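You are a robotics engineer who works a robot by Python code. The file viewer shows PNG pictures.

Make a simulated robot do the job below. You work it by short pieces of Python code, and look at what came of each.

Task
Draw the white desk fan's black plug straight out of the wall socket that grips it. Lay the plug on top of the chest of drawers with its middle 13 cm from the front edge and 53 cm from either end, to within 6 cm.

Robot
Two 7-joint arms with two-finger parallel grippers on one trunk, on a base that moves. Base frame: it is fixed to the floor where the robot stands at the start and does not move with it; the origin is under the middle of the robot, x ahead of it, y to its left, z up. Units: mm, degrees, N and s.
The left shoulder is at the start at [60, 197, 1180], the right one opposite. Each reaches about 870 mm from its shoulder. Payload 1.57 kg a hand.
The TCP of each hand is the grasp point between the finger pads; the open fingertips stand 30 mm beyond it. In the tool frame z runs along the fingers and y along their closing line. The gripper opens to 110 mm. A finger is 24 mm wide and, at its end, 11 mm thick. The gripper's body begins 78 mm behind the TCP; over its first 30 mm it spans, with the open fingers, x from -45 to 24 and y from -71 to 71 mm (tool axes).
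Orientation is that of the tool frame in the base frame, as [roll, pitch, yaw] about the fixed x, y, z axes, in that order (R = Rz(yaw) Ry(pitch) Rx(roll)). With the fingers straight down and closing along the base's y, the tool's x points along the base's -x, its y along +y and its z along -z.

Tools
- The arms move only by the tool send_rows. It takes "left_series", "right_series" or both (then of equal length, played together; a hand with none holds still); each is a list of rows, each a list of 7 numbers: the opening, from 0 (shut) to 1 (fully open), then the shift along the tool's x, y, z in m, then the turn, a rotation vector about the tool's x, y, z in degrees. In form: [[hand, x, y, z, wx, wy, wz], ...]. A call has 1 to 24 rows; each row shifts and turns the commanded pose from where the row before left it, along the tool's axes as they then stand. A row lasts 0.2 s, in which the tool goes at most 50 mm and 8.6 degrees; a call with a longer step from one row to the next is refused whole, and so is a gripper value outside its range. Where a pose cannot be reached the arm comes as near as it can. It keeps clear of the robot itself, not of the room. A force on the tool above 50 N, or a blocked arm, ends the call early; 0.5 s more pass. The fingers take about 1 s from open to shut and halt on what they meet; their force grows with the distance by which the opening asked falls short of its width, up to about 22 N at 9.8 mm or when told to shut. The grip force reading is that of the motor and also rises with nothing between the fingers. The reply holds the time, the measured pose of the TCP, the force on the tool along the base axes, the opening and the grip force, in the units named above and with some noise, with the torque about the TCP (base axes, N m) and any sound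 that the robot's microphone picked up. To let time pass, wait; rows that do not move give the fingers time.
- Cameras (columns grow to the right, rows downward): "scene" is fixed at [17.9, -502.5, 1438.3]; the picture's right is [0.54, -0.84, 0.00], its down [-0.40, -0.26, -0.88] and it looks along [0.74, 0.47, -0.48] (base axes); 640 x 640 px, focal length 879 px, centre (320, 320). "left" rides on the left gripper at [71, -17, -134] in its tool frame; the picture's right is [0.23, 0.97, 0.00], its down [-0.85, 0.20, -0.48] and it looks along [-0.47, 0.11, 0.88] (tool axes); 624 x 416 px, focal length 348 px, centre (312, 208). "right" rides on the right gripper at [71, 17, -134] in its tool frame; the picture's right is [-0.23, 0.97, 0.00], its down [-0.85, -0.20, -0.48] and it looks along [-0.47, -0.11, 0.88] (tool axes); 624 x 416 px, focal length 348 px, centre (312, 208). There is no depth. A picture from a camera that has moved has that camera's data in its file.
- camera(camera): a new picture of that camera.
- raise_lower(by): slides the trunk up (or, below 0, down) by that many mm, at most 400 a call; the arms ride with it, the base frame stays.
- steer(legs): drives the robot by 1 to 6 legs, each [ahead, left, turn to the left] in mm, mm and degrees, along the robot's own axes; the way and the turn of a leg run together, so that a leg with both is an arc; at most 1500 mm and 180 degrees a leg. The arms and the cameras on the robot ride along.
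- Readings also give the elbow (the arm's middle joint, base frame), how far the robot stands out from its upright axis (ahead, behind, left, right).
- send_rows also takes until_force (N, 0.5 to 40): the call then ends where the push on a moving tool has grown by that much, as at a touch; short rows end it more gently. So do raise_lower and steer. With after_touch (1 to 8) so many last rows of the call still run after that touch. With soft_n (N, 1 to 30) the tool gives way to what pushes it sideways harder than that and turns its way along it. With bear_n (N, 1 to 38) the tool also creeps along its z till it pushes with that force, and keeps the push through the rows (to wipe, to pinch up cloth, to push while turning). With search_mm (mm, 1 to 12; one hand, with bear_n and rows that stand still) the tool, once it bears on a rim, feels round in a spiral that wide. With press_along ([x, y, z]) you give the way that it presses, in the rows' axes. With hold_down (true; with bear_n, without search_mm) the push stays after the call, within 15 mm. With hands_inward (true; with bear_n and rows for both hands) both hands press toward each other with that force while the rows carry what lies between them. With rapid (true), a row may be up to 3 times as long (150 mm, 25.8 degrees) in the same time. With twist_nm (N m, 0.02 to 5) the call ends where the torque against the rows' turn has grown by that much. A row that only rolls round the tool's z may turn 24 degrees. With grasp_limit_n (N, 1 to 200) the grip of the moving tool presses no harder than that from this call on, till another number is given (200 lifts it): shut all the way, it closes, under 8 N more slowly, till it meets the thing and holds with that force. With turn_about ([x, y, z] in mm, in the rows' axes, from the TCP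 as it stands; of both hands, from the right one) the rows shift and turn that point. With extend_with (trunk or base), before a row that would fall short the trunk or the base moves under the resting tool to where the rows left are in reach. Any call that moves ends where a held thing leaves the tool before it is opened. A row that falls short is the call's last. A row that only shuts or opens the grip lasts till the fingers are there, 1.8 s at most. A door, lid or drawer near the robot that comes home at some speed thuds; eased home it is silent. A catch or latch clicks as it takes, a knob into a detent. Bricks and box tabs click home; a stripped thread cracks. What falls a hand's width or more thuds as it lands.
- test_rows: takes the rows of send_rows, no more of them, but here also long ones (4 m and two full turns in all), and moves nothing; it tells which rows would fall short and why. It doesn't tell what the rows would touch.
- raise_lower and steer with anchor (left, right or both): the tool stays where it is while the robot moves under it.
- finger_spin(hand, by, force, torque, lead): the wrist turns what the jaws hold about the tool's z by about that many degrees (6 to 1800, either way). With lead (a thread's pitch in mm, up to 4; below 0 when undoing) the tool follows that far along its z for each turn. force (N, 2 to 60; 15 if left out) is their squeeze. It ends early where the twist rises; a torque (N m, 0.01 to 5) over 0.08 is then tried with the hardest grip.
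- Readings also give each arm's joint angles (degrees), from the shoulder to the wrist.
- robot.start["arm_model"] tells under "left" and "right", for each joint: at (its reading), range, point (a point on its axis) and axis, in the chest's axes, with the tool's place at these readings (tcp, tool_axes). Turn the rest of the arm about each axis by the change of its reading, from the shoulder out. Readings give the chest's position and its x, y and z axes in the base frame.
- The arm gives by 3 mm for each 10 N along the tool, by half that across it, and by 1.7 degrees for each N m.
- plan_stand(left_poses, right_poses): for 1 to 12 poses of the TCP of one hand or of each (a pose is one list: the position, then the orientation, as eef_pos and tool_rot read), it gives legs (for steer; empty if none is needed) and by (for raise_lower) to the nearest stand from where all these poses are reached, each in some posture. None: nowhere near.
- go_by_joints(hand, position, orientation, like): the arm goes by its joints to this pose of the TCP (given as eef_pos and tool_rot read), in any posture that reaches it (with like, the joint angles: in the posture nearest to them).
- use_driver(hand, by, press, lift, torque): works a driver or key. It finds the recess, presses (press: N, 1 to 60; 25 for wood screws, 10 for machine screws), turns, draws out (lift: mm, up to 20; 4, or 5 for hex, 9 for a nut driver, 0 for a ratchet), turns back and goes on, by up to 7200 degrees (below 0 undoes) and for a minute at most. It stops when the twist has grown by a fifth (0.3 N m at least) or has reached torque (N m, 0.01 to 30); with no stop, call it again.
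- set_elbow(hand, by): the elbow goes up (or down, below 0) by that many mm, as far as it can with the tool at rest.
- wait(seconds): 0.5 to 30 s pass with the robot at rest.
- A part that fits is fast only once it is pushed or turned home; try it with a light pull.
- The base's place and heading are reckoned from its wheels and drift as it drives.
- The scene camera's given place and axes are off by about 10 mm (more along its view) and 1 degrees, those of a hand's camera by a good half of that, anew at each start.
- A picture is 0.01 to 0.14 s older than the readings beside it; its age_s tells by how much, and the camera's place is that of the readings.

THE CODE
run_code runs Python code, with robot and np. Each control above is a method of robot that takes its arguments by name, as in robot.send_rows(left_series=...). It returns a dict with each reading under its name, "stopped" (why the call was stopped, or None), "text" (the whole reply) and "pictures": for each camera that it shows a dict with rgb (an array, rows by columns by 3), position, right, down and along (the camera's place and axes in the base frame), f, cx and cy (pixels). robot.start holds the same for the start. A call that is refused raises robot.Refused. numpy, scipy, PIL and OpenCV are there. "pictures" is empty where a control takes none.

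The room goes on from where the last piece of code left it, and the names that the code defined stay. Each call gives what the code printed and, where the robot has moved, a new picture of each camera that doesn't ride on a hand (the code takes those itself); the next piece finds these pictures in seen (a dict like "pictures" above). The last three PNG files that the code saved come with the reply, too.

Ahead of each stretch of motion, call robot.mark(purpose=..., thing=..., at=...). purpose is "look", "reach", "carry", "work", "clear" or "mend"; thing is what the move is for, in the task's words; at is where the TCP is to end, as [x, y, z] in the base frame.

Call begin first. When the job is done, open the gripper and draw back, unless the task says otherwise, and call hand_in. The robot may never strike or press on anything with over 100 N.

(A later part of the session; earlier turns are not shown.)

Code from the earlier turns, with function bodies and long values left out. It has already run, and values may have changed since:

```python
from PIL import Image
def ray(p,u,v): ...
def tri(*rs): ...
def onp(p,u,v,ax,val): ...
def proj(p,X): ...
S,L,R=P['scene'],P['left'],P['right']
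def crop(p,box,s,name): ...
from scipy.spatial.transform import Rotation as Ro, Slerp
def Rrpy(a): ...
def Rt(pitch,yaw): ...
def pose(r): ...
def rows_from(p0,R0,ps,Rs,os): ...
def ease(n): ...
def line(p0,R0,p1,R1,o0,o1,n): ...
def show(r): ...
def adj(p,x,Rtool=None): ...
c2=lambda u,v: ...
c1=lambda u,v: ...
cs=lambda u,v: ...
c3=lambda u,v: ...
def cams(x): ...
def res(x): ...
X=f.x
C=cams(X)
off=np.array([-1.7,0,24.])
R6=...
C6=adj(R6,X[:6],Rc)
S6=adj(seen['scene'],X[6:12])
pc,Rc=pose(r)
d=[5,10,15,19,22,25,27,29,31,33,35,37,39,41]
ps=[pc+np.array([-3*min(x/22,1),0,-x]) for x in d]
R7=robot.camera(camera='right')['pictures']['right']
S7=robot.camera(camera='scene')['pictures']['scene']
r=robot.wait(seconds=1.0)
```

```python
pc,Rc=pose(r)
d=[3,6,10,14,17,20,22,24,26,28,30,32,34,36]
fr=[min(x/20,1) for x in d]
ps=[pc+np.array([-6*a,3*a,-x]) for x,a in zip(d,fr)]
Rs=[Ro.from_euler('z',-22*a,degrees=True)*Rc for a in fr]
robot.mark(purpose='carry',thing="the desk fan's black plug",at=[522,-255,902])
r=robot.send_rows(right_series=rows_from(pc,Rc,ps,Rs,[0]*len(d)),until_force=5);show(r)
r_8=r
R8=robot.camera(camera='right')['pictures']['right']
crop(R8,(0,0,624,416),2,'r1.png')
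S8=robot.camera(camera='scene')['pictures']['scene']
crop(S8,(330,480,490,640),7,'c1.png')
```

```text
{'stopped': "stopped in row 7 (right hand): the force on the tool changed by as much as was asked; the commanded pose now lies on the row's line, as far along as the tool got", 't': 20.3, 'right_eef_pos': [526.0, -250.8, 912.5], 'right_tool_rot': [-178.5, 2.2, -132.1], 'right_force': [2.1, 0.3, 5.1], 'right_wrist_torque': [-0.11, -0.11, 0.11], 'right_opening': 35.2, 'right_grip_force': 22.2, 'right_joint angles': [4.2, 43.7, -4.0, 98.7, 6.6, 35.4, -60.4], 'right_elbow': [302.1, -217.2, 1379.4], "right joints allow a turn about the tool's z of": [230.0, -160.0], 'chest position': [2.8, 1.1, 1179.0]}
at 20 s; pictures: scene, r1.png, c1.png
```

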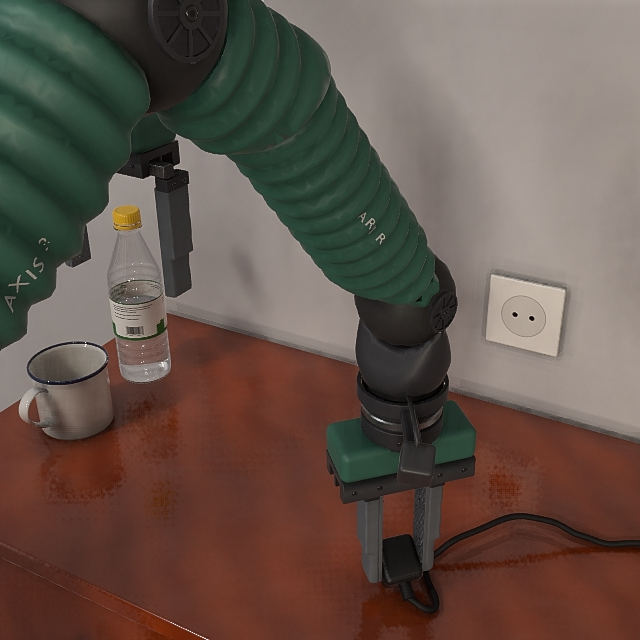

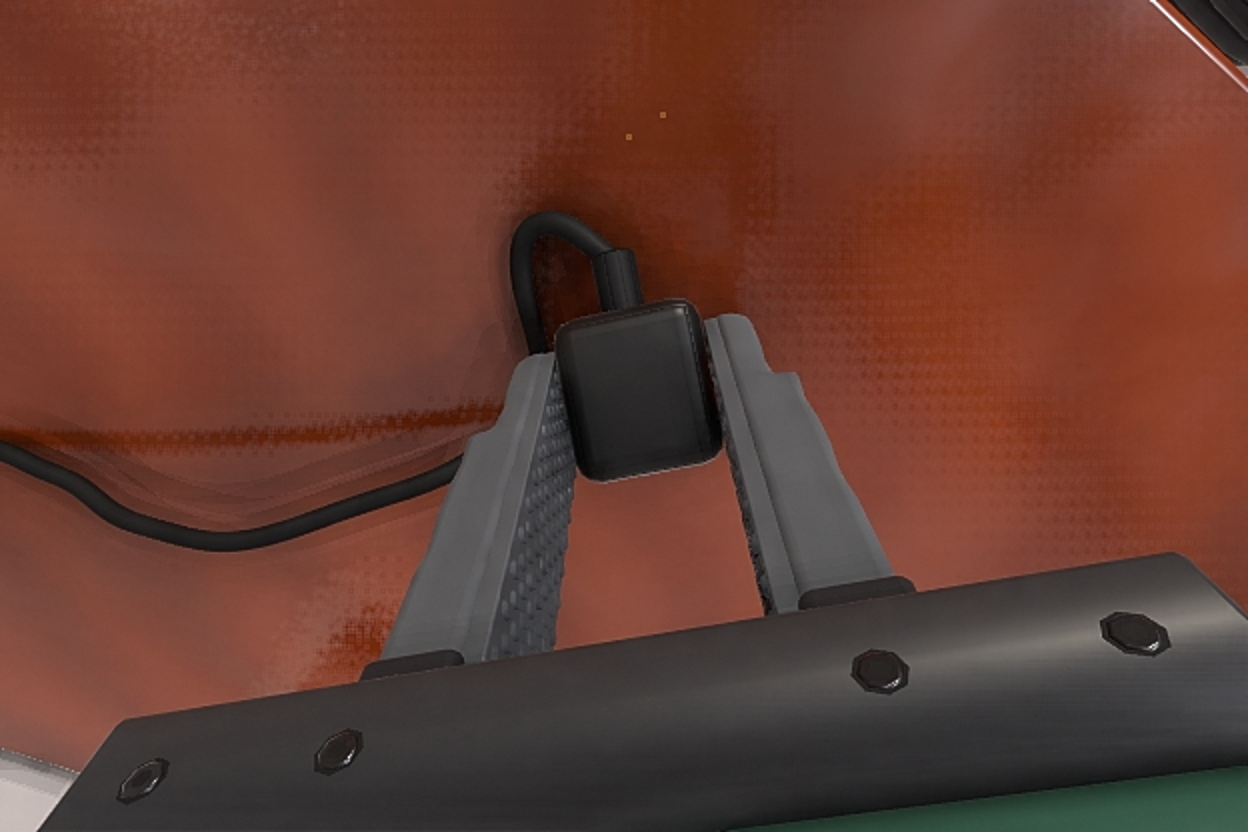

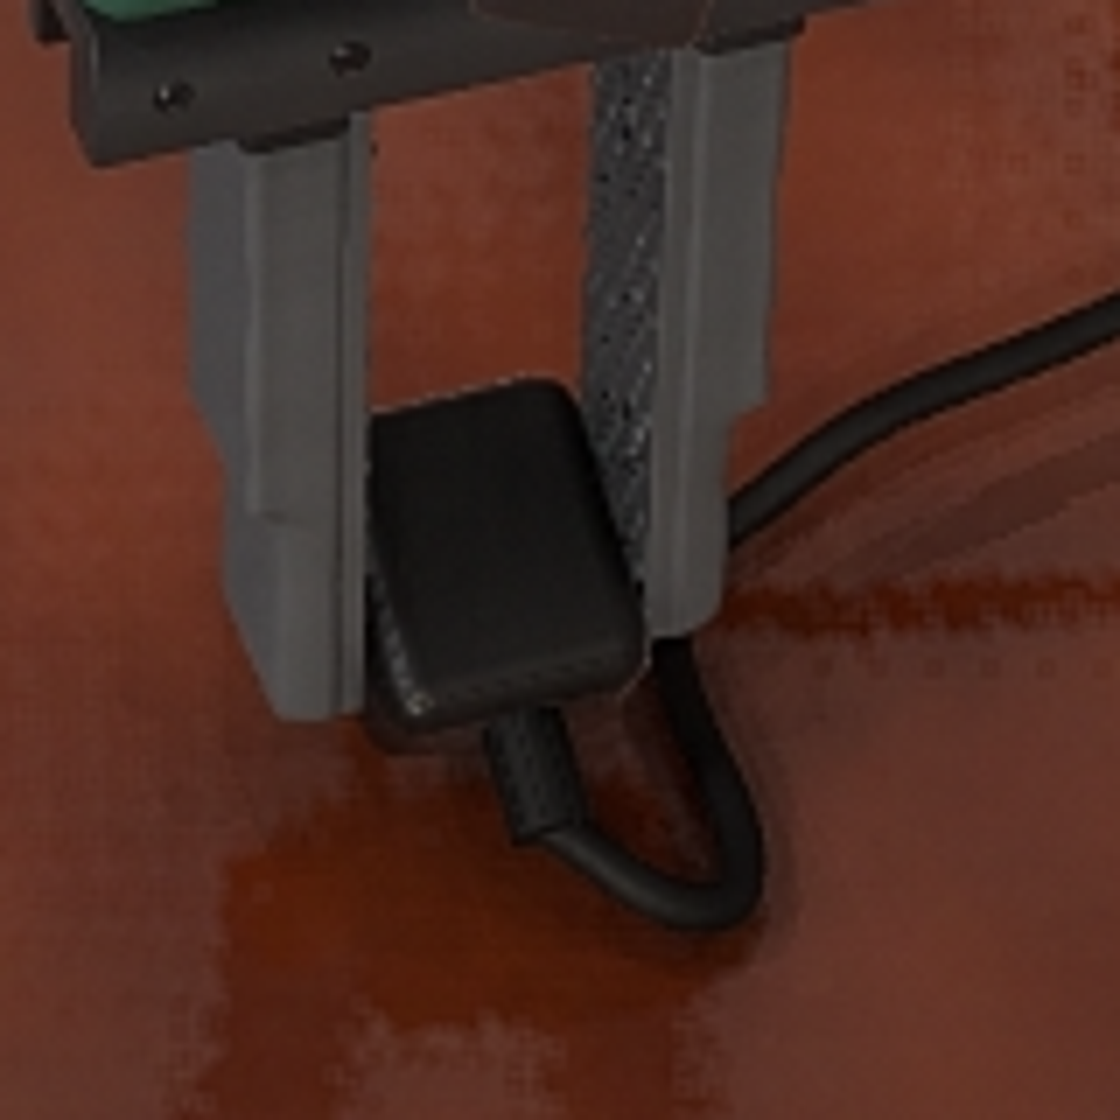

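```python
pc,Rc=pose(r)
n=14;s=ease(n)
R9t=Rt(89,140);p9=np.array([528,-255,928.])
sl=Slerp([0,1],Ro.concatenate([Rc,R9t]))
ps=[pc+(p9-pc)*min(1,x*2.5) for x in s]
rows=rows_from(pc,Rc,ps,[sl(min(x,1)) for x in s],[0]*n)
t=robot.test_rows(right_series=rows);print(t['text'],max(np.linalg.norm(x[4:]) for x in rows))
if 'every row is in reach' in t['text']:
    robot.mark(purpose='mend',thing="the desk fan's black plug",at=p9.tolist())
    r=robot.send_rows(right_series=rows+[[0]*7]*3);show(r)
    r_9=r
    R9=robot.camera(camera='right')['pictures']['right']
    crop(R9,(0,0,624,416),2,'r1.png')
```

```text
every row is in reach 8.418072279695345
{'stopped': None, 't': 23.8, 'right_eef_pos': [528.6, -257.2, 923.9], 'right_tool_rot': [179.9, 1.3, -40.2], 'right_force': [-0.3, -0.9, 0.8], 'right_mean force': [-0.27, -0.68, 0.22], 'right_wrist_torque': [-0.08, 0.02, -0.04], 'right_opening': 35.3, 'right_grip_force': 21.4, 'right_joint angles': [21.3, 45.8, 18.8, 94.1, -18.3, 44.2, -134.2], 'right_elbow': [293.9, -280.7, 1373.0], "right joints allow a turn about the tool's z of": [330.0, -60.0], 'chest position': [3.1, -0.7, 1178.1]}
at 24 s; pictures: scene, r1.png
```

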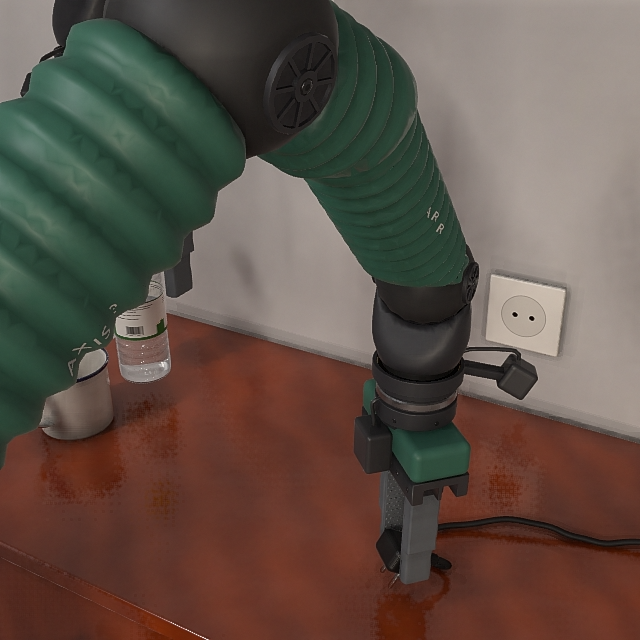

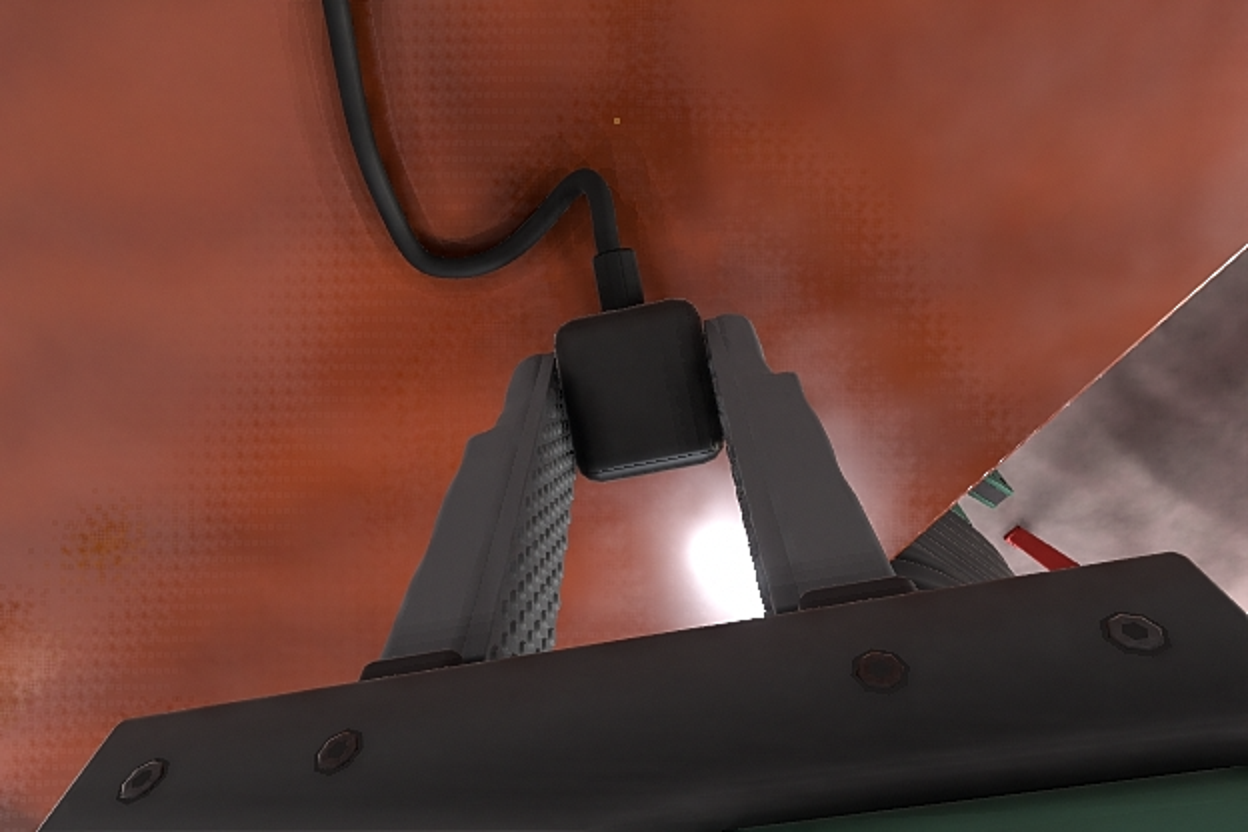

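```python
pc,Rc=pose(r)
d=[4,8,12,15,18,20,22,24,26,28,30,32,34]
ps=[pc+np.array([-3*min(x/18,1),3*min(x/18,1),-x]) for x in d]
robot.mark(purpose='carry',thing="the desk fan's black plug",at=[526,-254,902])
r=robot.send_rows(right_series=rows_from(pc,Rc,ps,[Rc]*len(d),[0]*len(d)),until_force=8);show(r)
r_10=r
R10=robot.camera(camera='right')['pictures']['right']
crop(R10,(0,0,624,416),2,'r1.png')
S10=robot.camera(camera='scene')['pictures']['scene']
crop(S10,(330,480,490,640),7,'c1.png')
```

```text
{'stopped': "stopped in row 7 (right hand): the force on the tool changed by as much as was asked; the commanded pose now lies on the row's line, as far along as the tool got", 't': 25.7, 'right_eef_pos': [523.6, -253.5, 911.2], 'right_tool_rot': [179.9, 1.0, -40.7], 'right_force': [-3.4, -0.8, 5.5], 'right_wrist_torque': [-0.16, -0.09, -0.14], 'right_opening': 35.3, 'right_grip_force': 22.0, 'right_joint angles': [20.3, 46.9, 17.9, 95.3, -19.1, 41.7, -132.4], 'right_elbow': [298.7, -274.2, 1368.4], "right joints allow a turn about the tool's z of": [320.0, -70.0], 'chest position': [2.0, -0.4, 1179.1]}
at 26 s; pictures: scene, r1.png, c1.png
```

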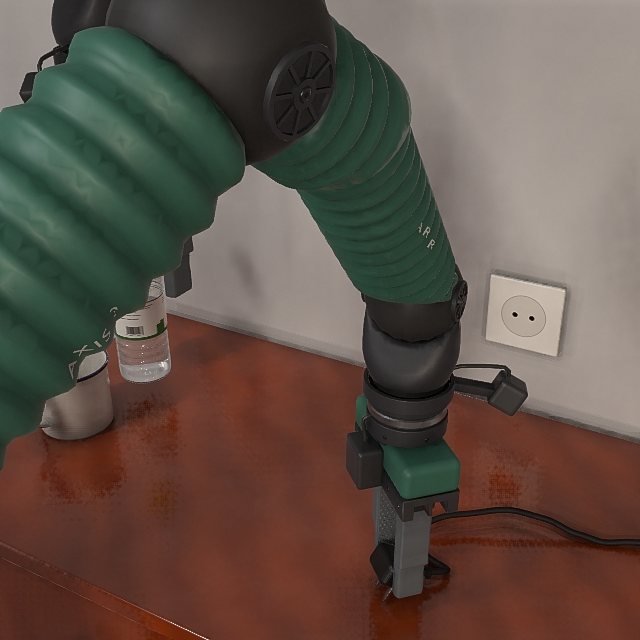

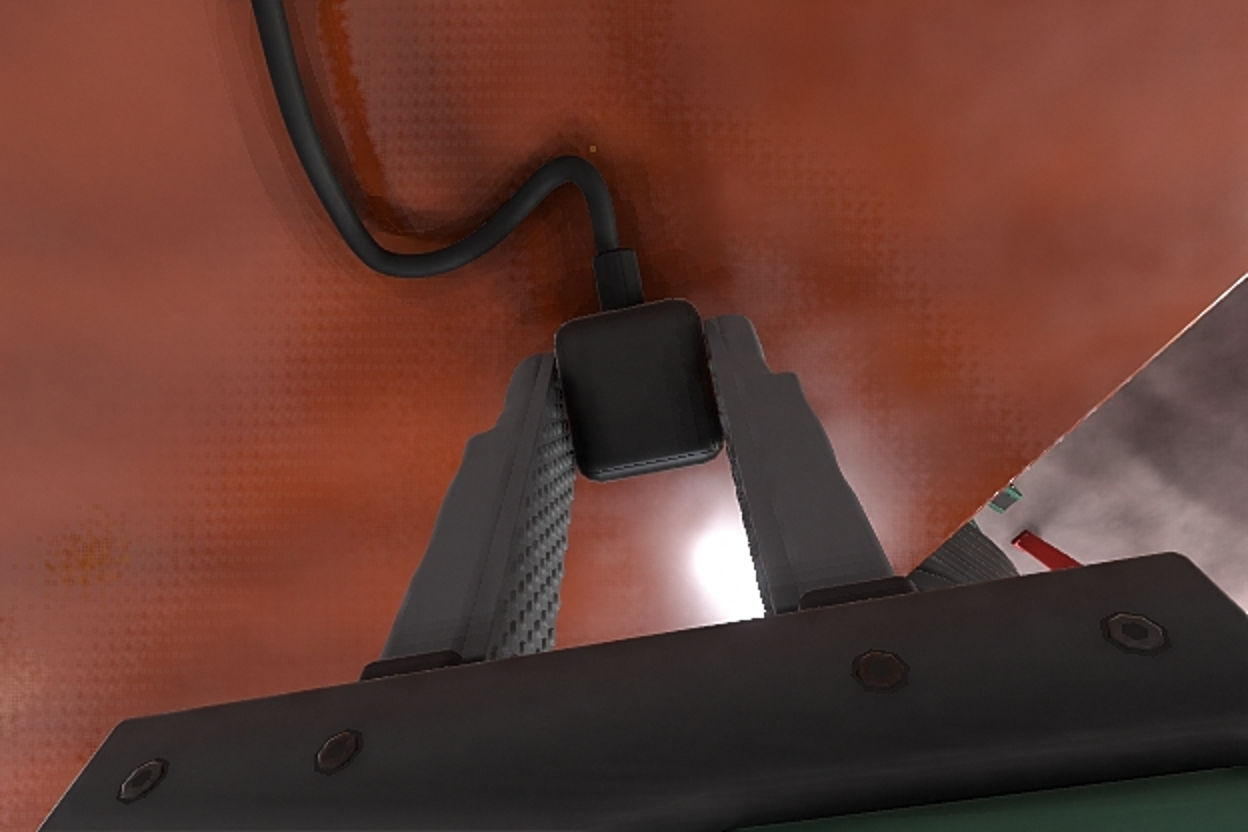

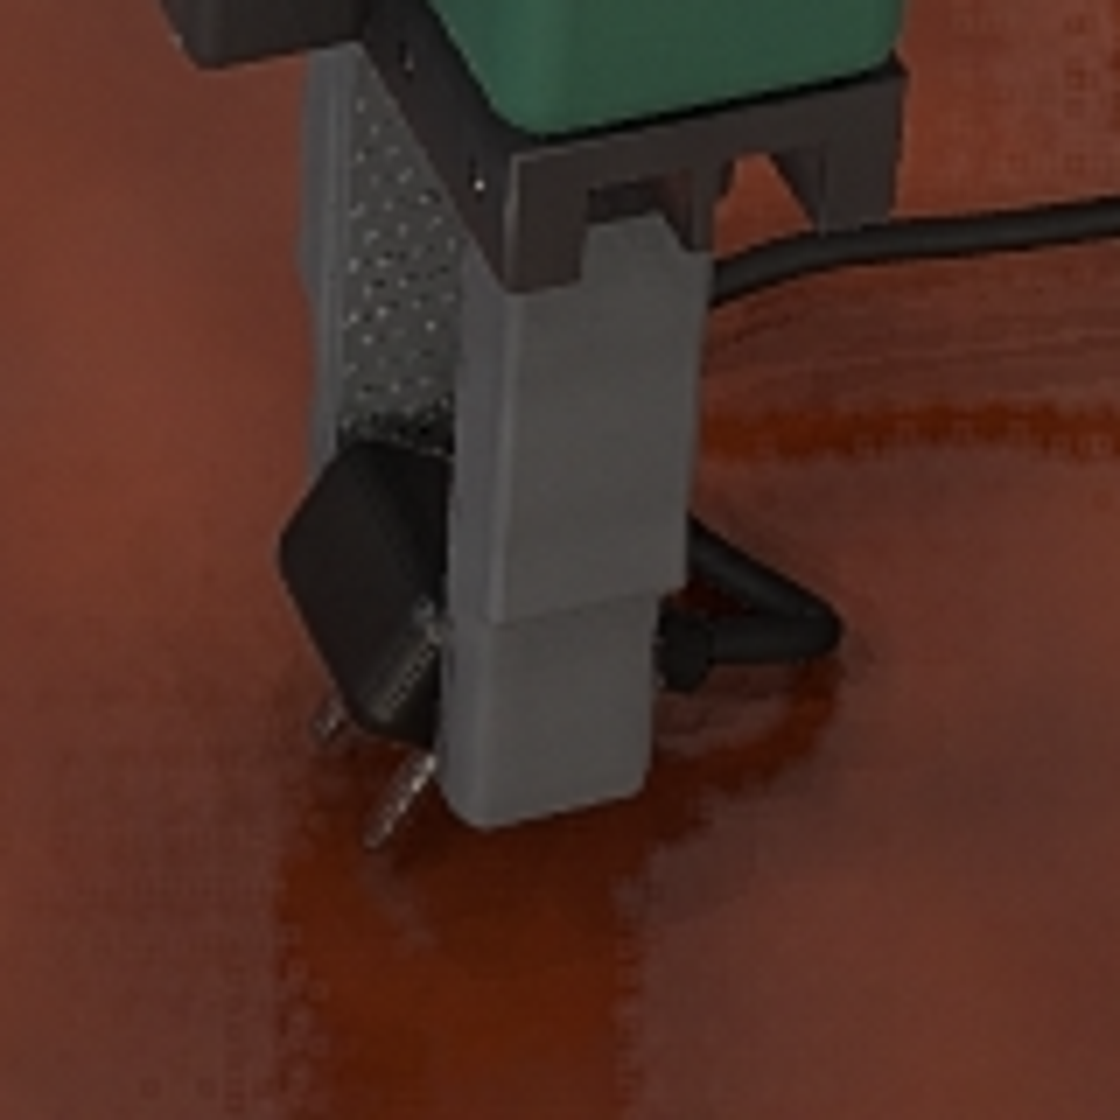

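```python
pc,Rc=pose(r)
pin=np.array([-17.5,0,51.3]);pw=pc+Rc.apply(pin);print('pin',pw)
R11t=Rt(103,139.3);sl=Slerp([0,1],Ro.concatenate([Rc,R11t]))
Rs=[sl(min(x,1)) for x in ease(4)]
ps=[pw-Q.apply(pin) for Q in Rs]
rows=rows_from(pc,Rc,ps,Rs,[0]*4)
t=robot.test_rows(right_series=rows);print(t['text'])
if 'every row is in reach' in t['text']:
    robot.mark(purpose='carry',thing="the desk fan's black plug",at=(ps[-1]-[0,0,3]).tolist())
    r=robot.send_rows(right_series=rows);show(r)
    pc,Rc=pose(r)
    d=np.arange(1,11)*1.2
    r=robot.send_rows(right_series=rows_from(pc,Rc,[pc-[0,0,x] for x in d],[Rc]*10,[0]*10),until_force=4);show(r)
    pc,Rc=pose(r);print('pin',pc+Rc.apply(pin),'plug',pc+Rc.apply(off))
    R11=robot.camera(camera='right')['pictures']['right']
    crop(R11,(0,0,624,416),2,'r1.png')
    S11=robot.camera(camera='scene')['pictures']['scene']
    crop(S11,(330,480,490,640),7,'c1.png')
```

```text
pin [ 509.6  -241.57  860.21]
every row is in reach
{'stopped': None, 't': 26.9, 'right_eef_pos': [516.7, -246.4, 911.8], 'right_tool_rot': [-179.7, -12.5, -40.6], 'right_force': [0.3, 0.2, 0.6], 'right_wrist_torque': [-0.01, -0.01, -0.08], 'right_opening': 35.3, 'right_grip_force': 22.1, 'right_joint angles': [6.9, 39.1, 5.9, 110.1, -29.2, 23.4, -116.1], 'right_elbow': [280.2, -220.4, 1397.6], "right joints allow a turn about the tool's z of": [220.0, -80.0], 'chest position': [3.4, -1.3, 1179.2]}
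{'stopped': "stopped in row 4 (right hand): the force on the tool changed by as much as was asked; the commanded pose now lies on the row's line, as far along as the tool got", 't': 28.1, 'right_eef_pos': [516.6, -246.3, 911.7], 'right_tool_rot': [-179.7, -12.5, -40.6], 'right_force': [1.0, -0.3, 2.1], 'right_wrist_torque': [0.0, -0.05, -0.04], 'right_opening': 35.3, 'right_grip_force': 21.3, 'right_joint angles': [7.0, 39.1, 6.0, 110.1, -29.2, 23.3, -116.0], 'right_elbow': [285.2, -219.6, 1397.3], "right joints allow a turn about the tool's z of": [220.0, -80.0], 'chest position': [3.1, -1.3, 1179.2]}
pin [ 512.23 -242.2   857.83] plug [ 519.37 -248.5   887.9 ]
at 28 s; pictures: scene, r1.png, c1.png
```

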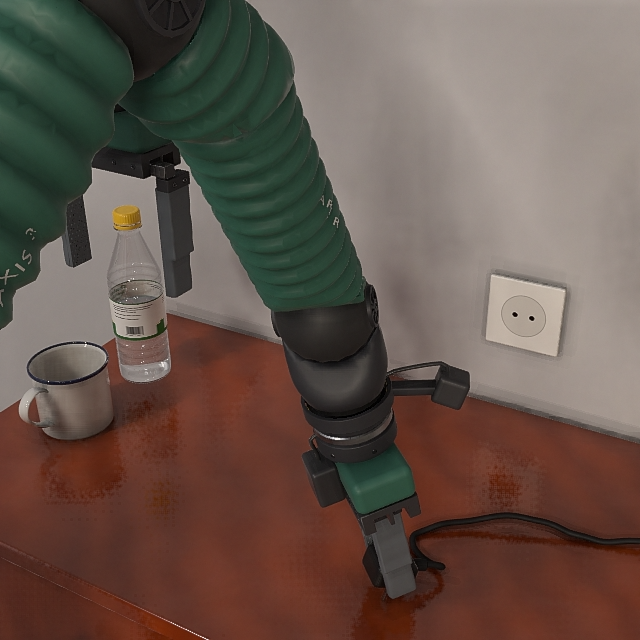

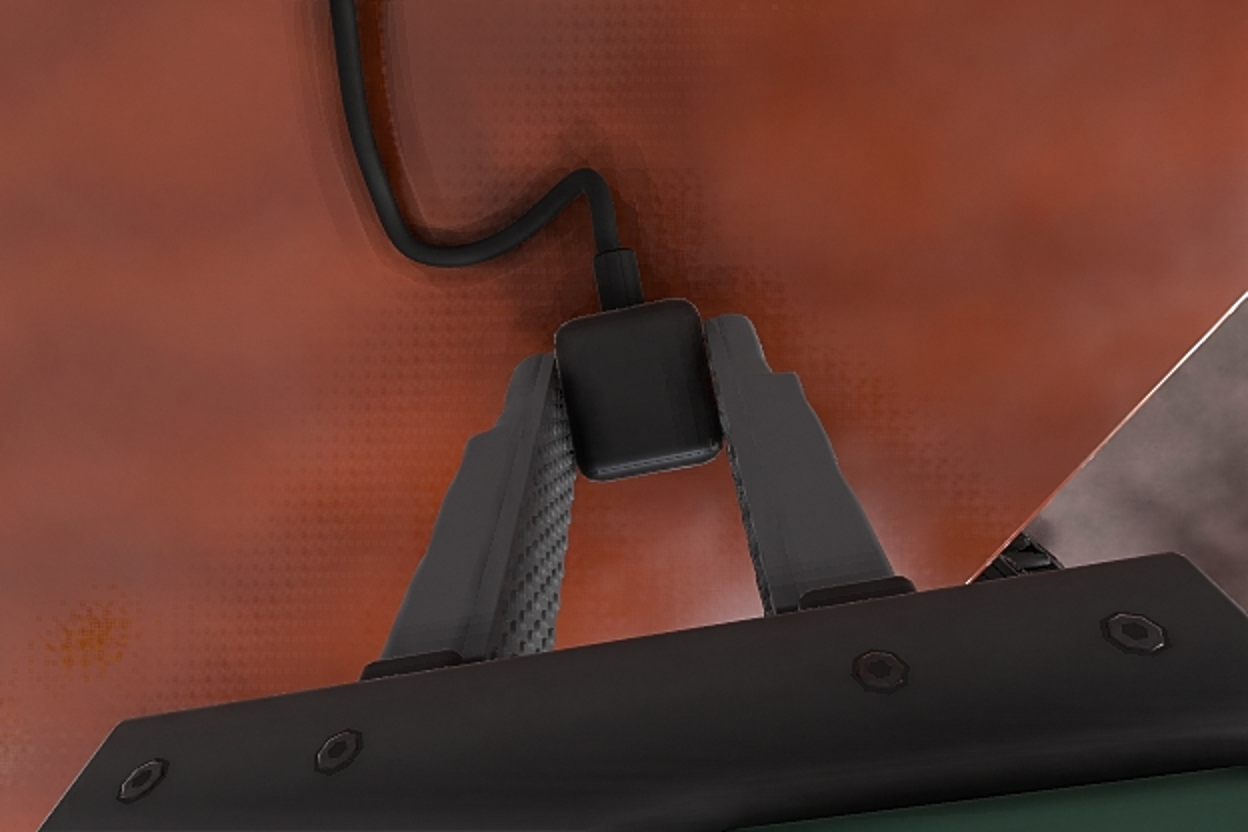

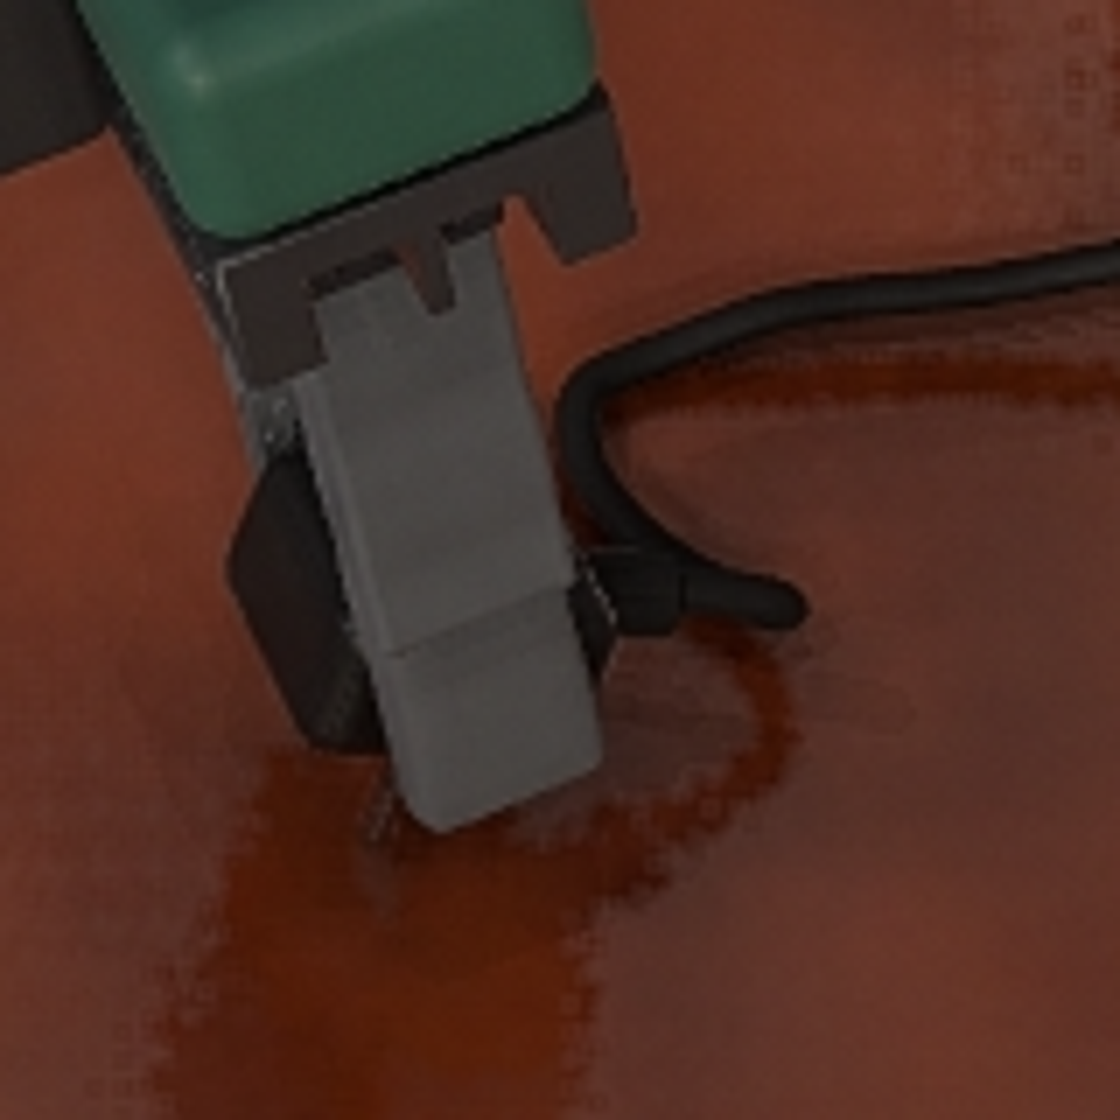

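```python
pc,Rc=pose(r)
robot.mark(purpose='clear',thing="the desk fan's black plug",at=pc.tolist())
r=robot.send_rows(right_series=[[o,0,0,0,0,0,0] for o in(0.29,0.35,0.41,0.49,0.6)]);print(r['text'])
R12=robot.camera(camera='right')['pictures']['right'];r_12=r
crop(R12,(0,0,624,416),2,'r1.png')
S12=robot.camera(camera='scene')['pictures']['scene']
crop(S12,(330,480,490,640),7,'c1.png')
```

```text
t: 29.7
left_eef_pos: [519.5, 23.9, 1130.6]
left_tool_rot: [179.9, -0.1, -180.0]
left_force: [0.8, 0.5, 0.1]
left_mean force: [0.1, 0.01, 0.03]
left_wrist_torque: [0.01, -0.03, -0.01]
left_opening: 110.0
left_grip_force: 0.0
left_joint angles: [-20.3, 29.0, 0.7, 78.4, -0.4, 72.6, 21.0]
left_elbow: [230.6, 134.4, 1433.3]
right_eef_pos: [514.3, -246.1, 911.3]
right_tool_rot: [-179.7, -12.4, -40.4]
right_force: [0.6, 0.3, 0.0]
right_mean force: [0.21, 0.0, 0.48]
right_wrist_torque: [0.02, 0.01, 0.02]
right_opening: 66.3
right_grip_force: 0.9
right_joint angles: [7.0, 39.1, 6.0, 110.3, -29.4, 23.2, -116.1]
right_elbow: [281.8, -220.8, 1400.8]
right joints allow a turn about the tool's z of: [220.0, -80.0]
trunk travel left (down, up): [-675.0, 315.0]
robot x, y, heading: [-0.2, 1.5, -0.0]
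stands out: [567.0, 289.0, 282.0, 305.0]
chest position: [3.3, -1.4, 1179.2]
chest axes: [[1.0, 0.0, -0.0025], [0.0, 1.0, 0.0008], [0.0025, -0.0008, 1.0]]
at 30 s; pictures: scene, r1.png, c1.png
```

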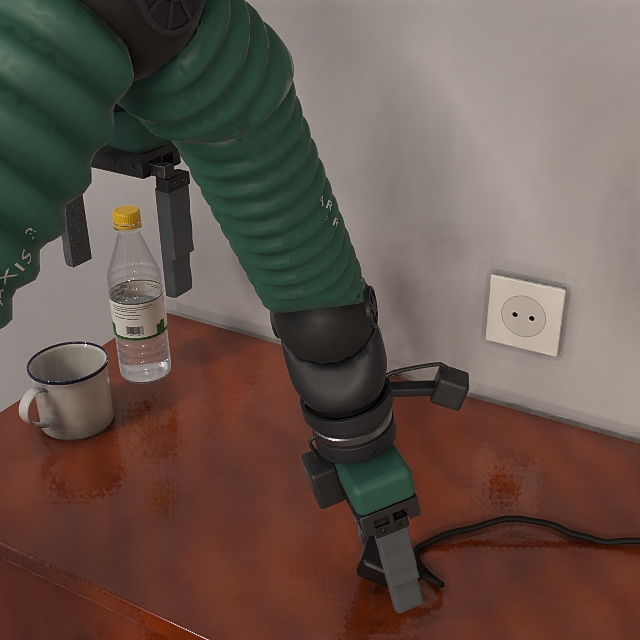

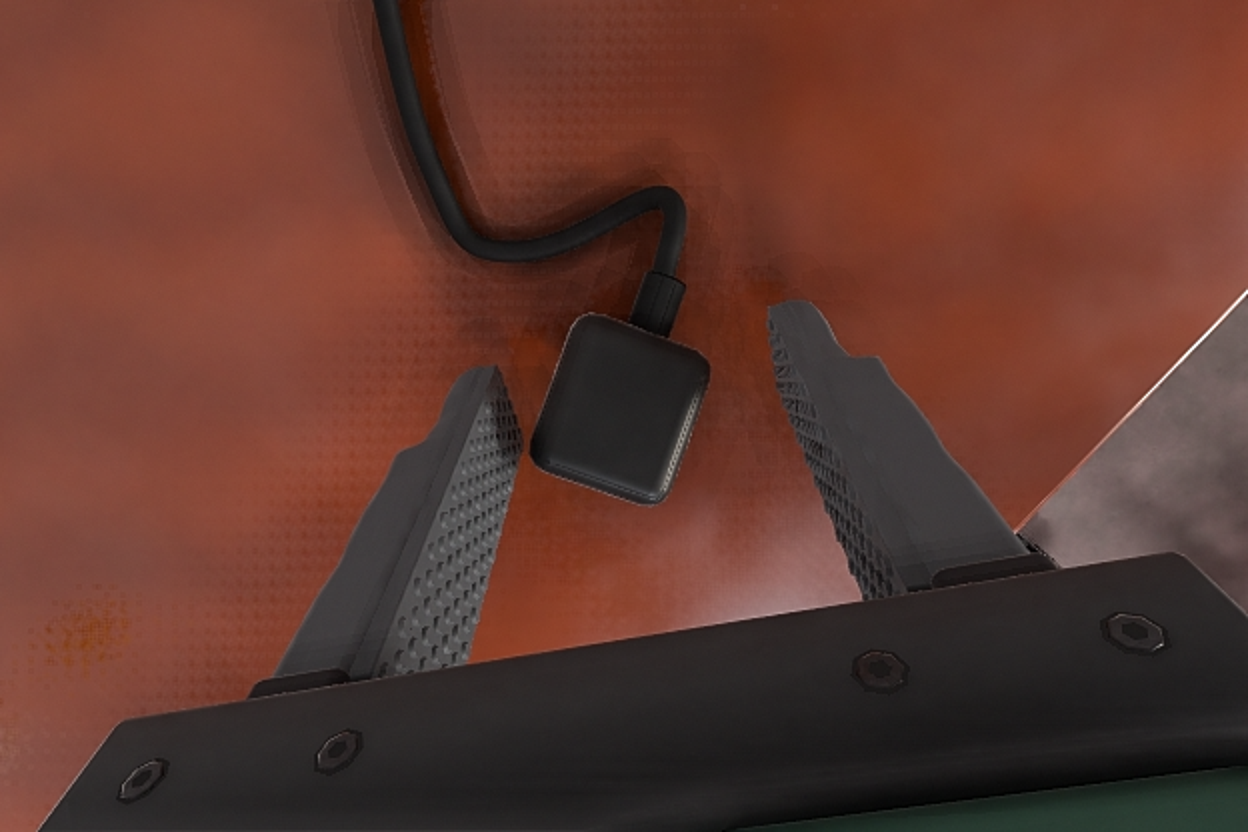

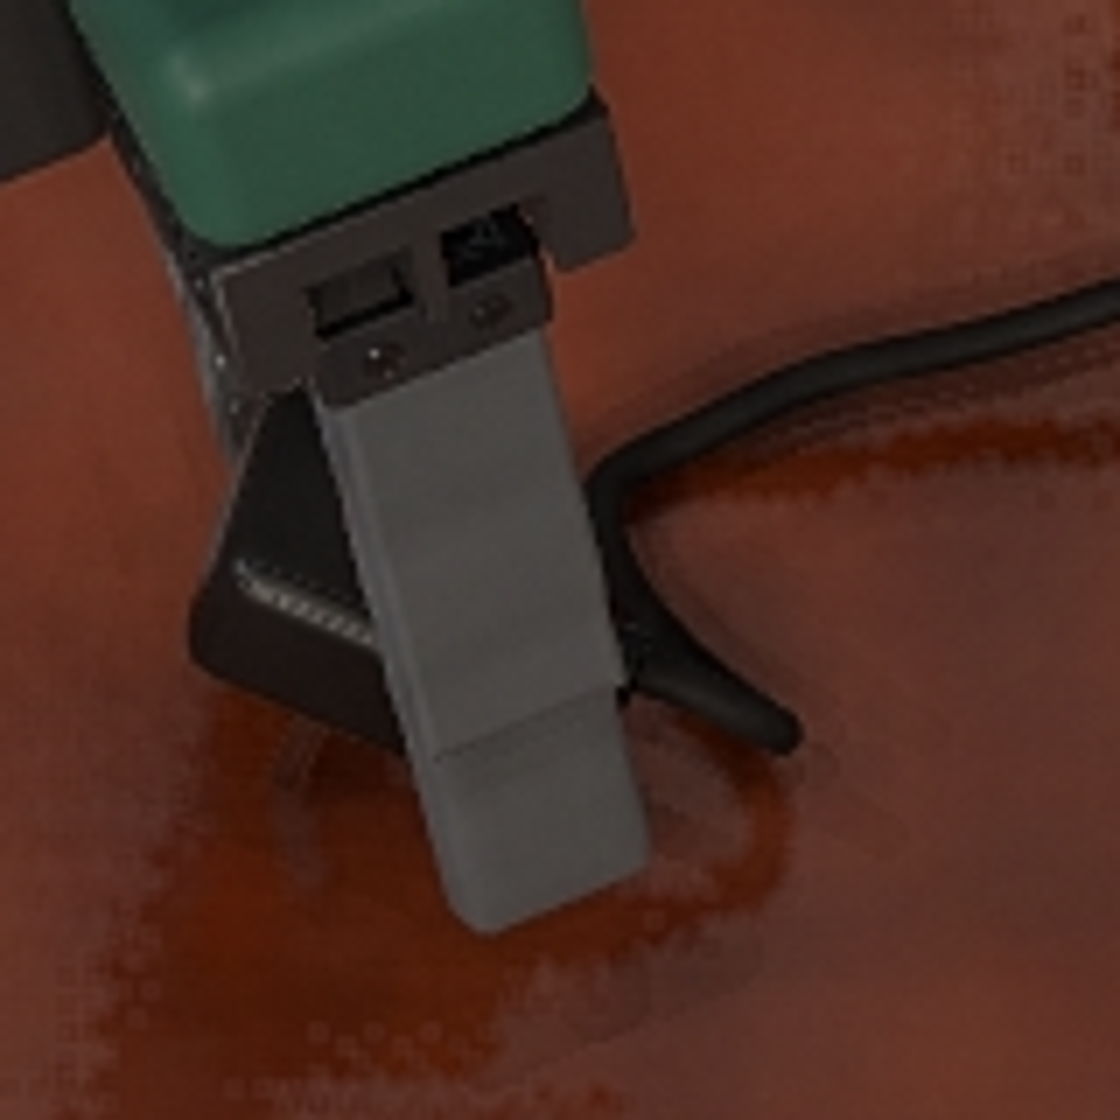

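```python
pc,Rc=pose(r)
zt=Rc.apply([0,0,1])
d=[4,14,32,58,88,115,135,145]
ps=[pc-zt*x for x in d]
os_=[0.72,0.84,0.95,1,1,1,1,1]
rows=rows_from(pc,Rc,ps,[Rc]*len(d),os_)
t=robot.test_rows(right_series=rows);print(t['text'])
if 'every row is in reach' in t['text']:
    robot.mark(purpose='clear',thing="the desk fan's black plug",at=ps[-1].tolist())
    r=robot.send_rows(right_series=rows);print(r['text'])
    R13=robot.camera(camera='right')['pictures']['right'];r_13=r
    crop(R13,(0,0,624,416),2,'r1.png')
    S13=robot.camera(camera='scene')['pictures']['scene']
    crop(S13,(330,480,490,640),7,'c1.png')
```

```text
every row is in reach
t: 32.4
left_eef_pos: [519.5, 24.1, 1130.6]
left_tool_rot: [179.9, -0.1, -180.0]
left_force: [0.5, 0.2, 0.1]
left_wrist_torque: [0.01, -0.02, -0.03]
left_opening: 110.0
left_grip_force: 0.1
left_joint angles: [-20.2, 29.1, 0.7, 78.3, -0.4, 72.6, 21.0]
left_elbow: [230.0, 132.7, 1434.0]
right_eef_pos: [493.4, -225.0, 1051.9]
right_tool_rot: [-179.8, -12.3, -40.1]
right_force: [-0.1, 0.5, -0.1]
right_wrist_torque: [0.02, 0.0, -0.02]
right_opening: 110.2
right_grip_force: 0.1
right_joint angles: [12.7, 18.6, 15.7, 112.1, -19.6, 42.0, -124.3]
right_elbow: [189.6, -217.8, 1462.4]
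right joints allow a turn about the tool's z of: [280.0, -80.0]
trunk travel left (down, up): [-675.0, 315.0]
robot x, y, heading: [-0.2, 1.5, -0.0]
stands out: [567.0, 289.0, 283.0, 287.0]
chest position: [3.0, -1.3, 1179.2]
chest axes: [[1.0, 0.0, -0.0023], [0.0, 1.0, 0.0007], [0.0023, -0.0007, 1.0]]
at 32 s; pictures: scene, r1.png, c1.png
```

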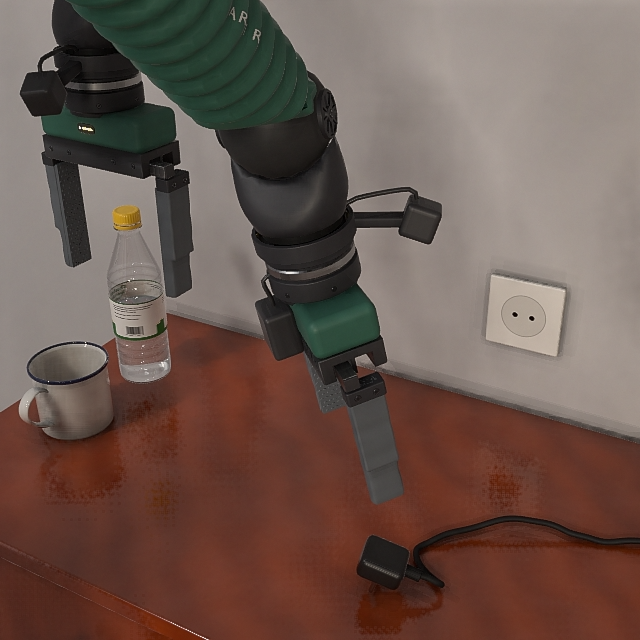

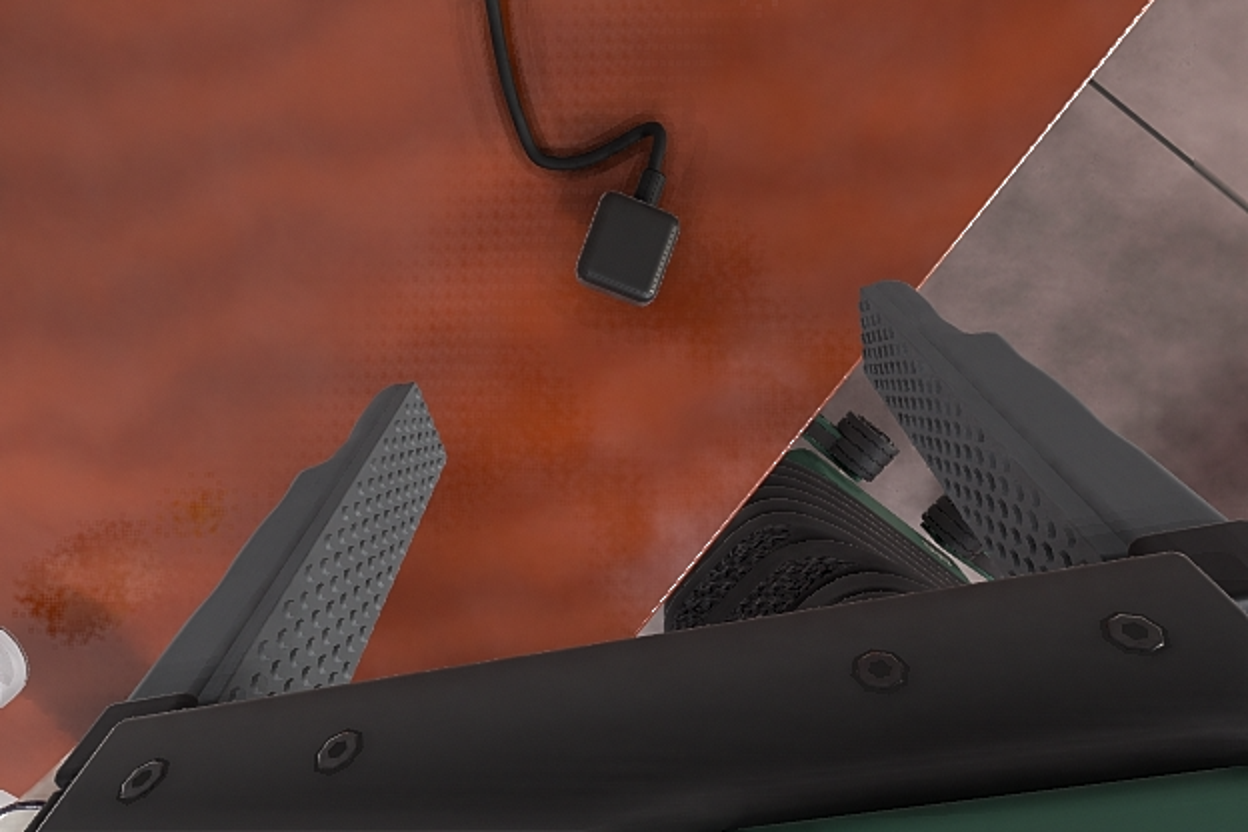

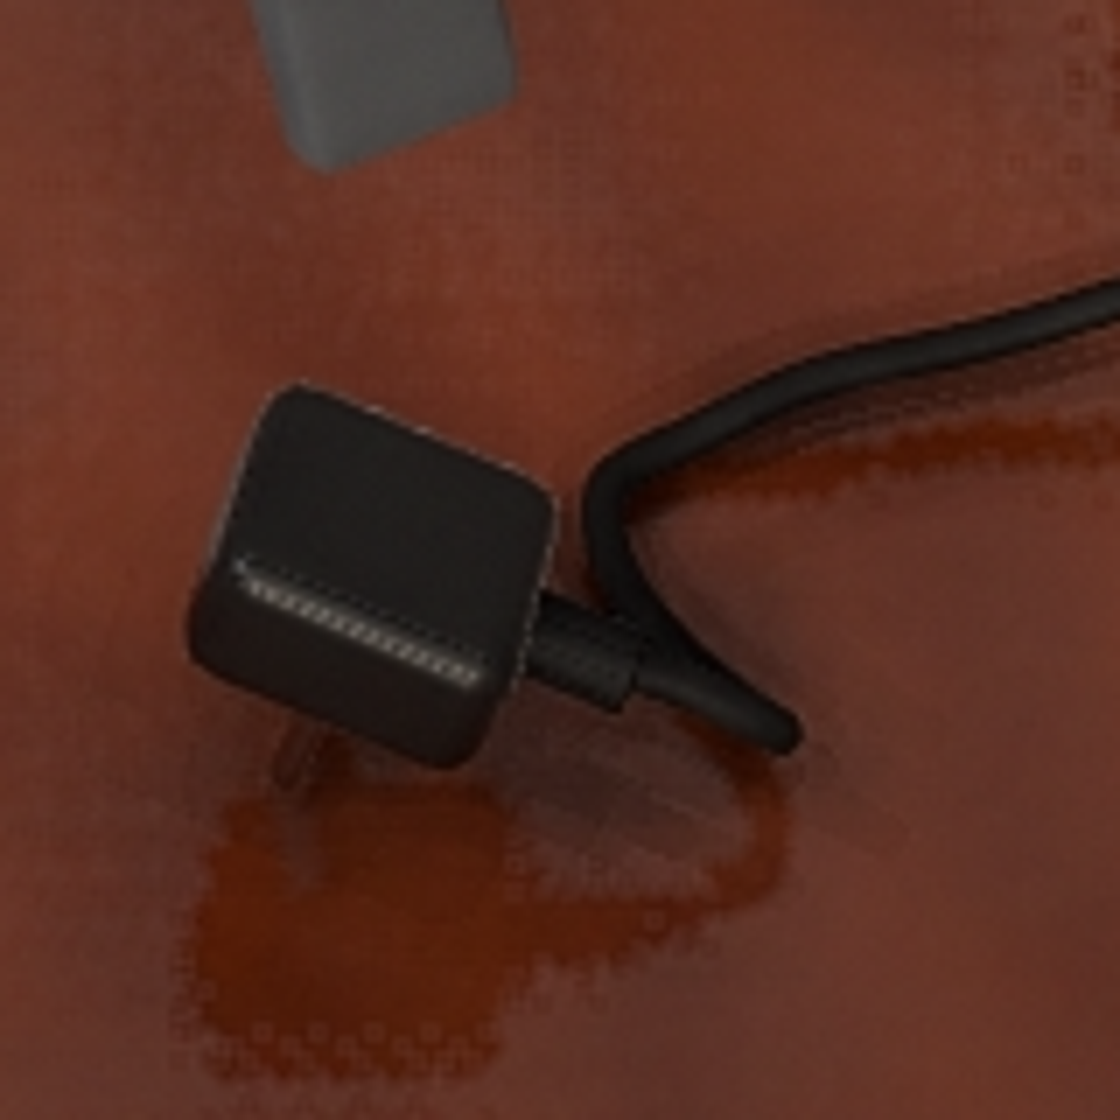

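```python
r=robot.wait(seconds=2)
S14=robot.camera(camera='scene')['pictures']['scene']
pc,Rc=pose(r_13)
C13=adj(R13,X[:6],Rc);S_=adj(S14,X[6:12])
m,e=tri(ray(C13,314,124.5),ray(S_,*(330+372/7,480+575/7)));print('plug middle',m,e)
zt=856
a,b=onp(C13,576,0,2,zt),onp(C13,319,317,2,zt);u=(b-a)/np.linalg.norm(b-a)
print('from front edge',abs(np.cross(u,m-a)[2]))
print('from right end',(m-onp(C[0],8.5,249,2,zt))@u,'from left end',(onp(L,566,6,2,zt)-m)@u)
def cen(p):
    g=p['rgb'][528:595,352:404].astype(float);k=(g[...,0]<55)&(g[...,0]-g[...,1]<14);y,x=np.nonzero(k);return x.mean(),y.mean()
print(cen(S13),cen(S14))
im=np.hstack([S['rgb'][190:450,0:200],S14['rgb'][190:450,0:200]]);Image.fromarray(im).resize((1200,780)).save('c2.png')
crop(S14,(340,520,460,630),9,'c1.png')
```

```text
plug middle [ 519.47 -243.48  891.34] [1.4, 1.4]
from front edge 121.78625889053393
from right end 526.627988986345 from left end 503.40600054762507
(np.float64(30.326245443499392), np.float64(33.46962332928311)) (np.float64(30.336369156041286), np.float64(33.48451730418944))
at 34 s; pictures: scene, c2.png, c1.png
```

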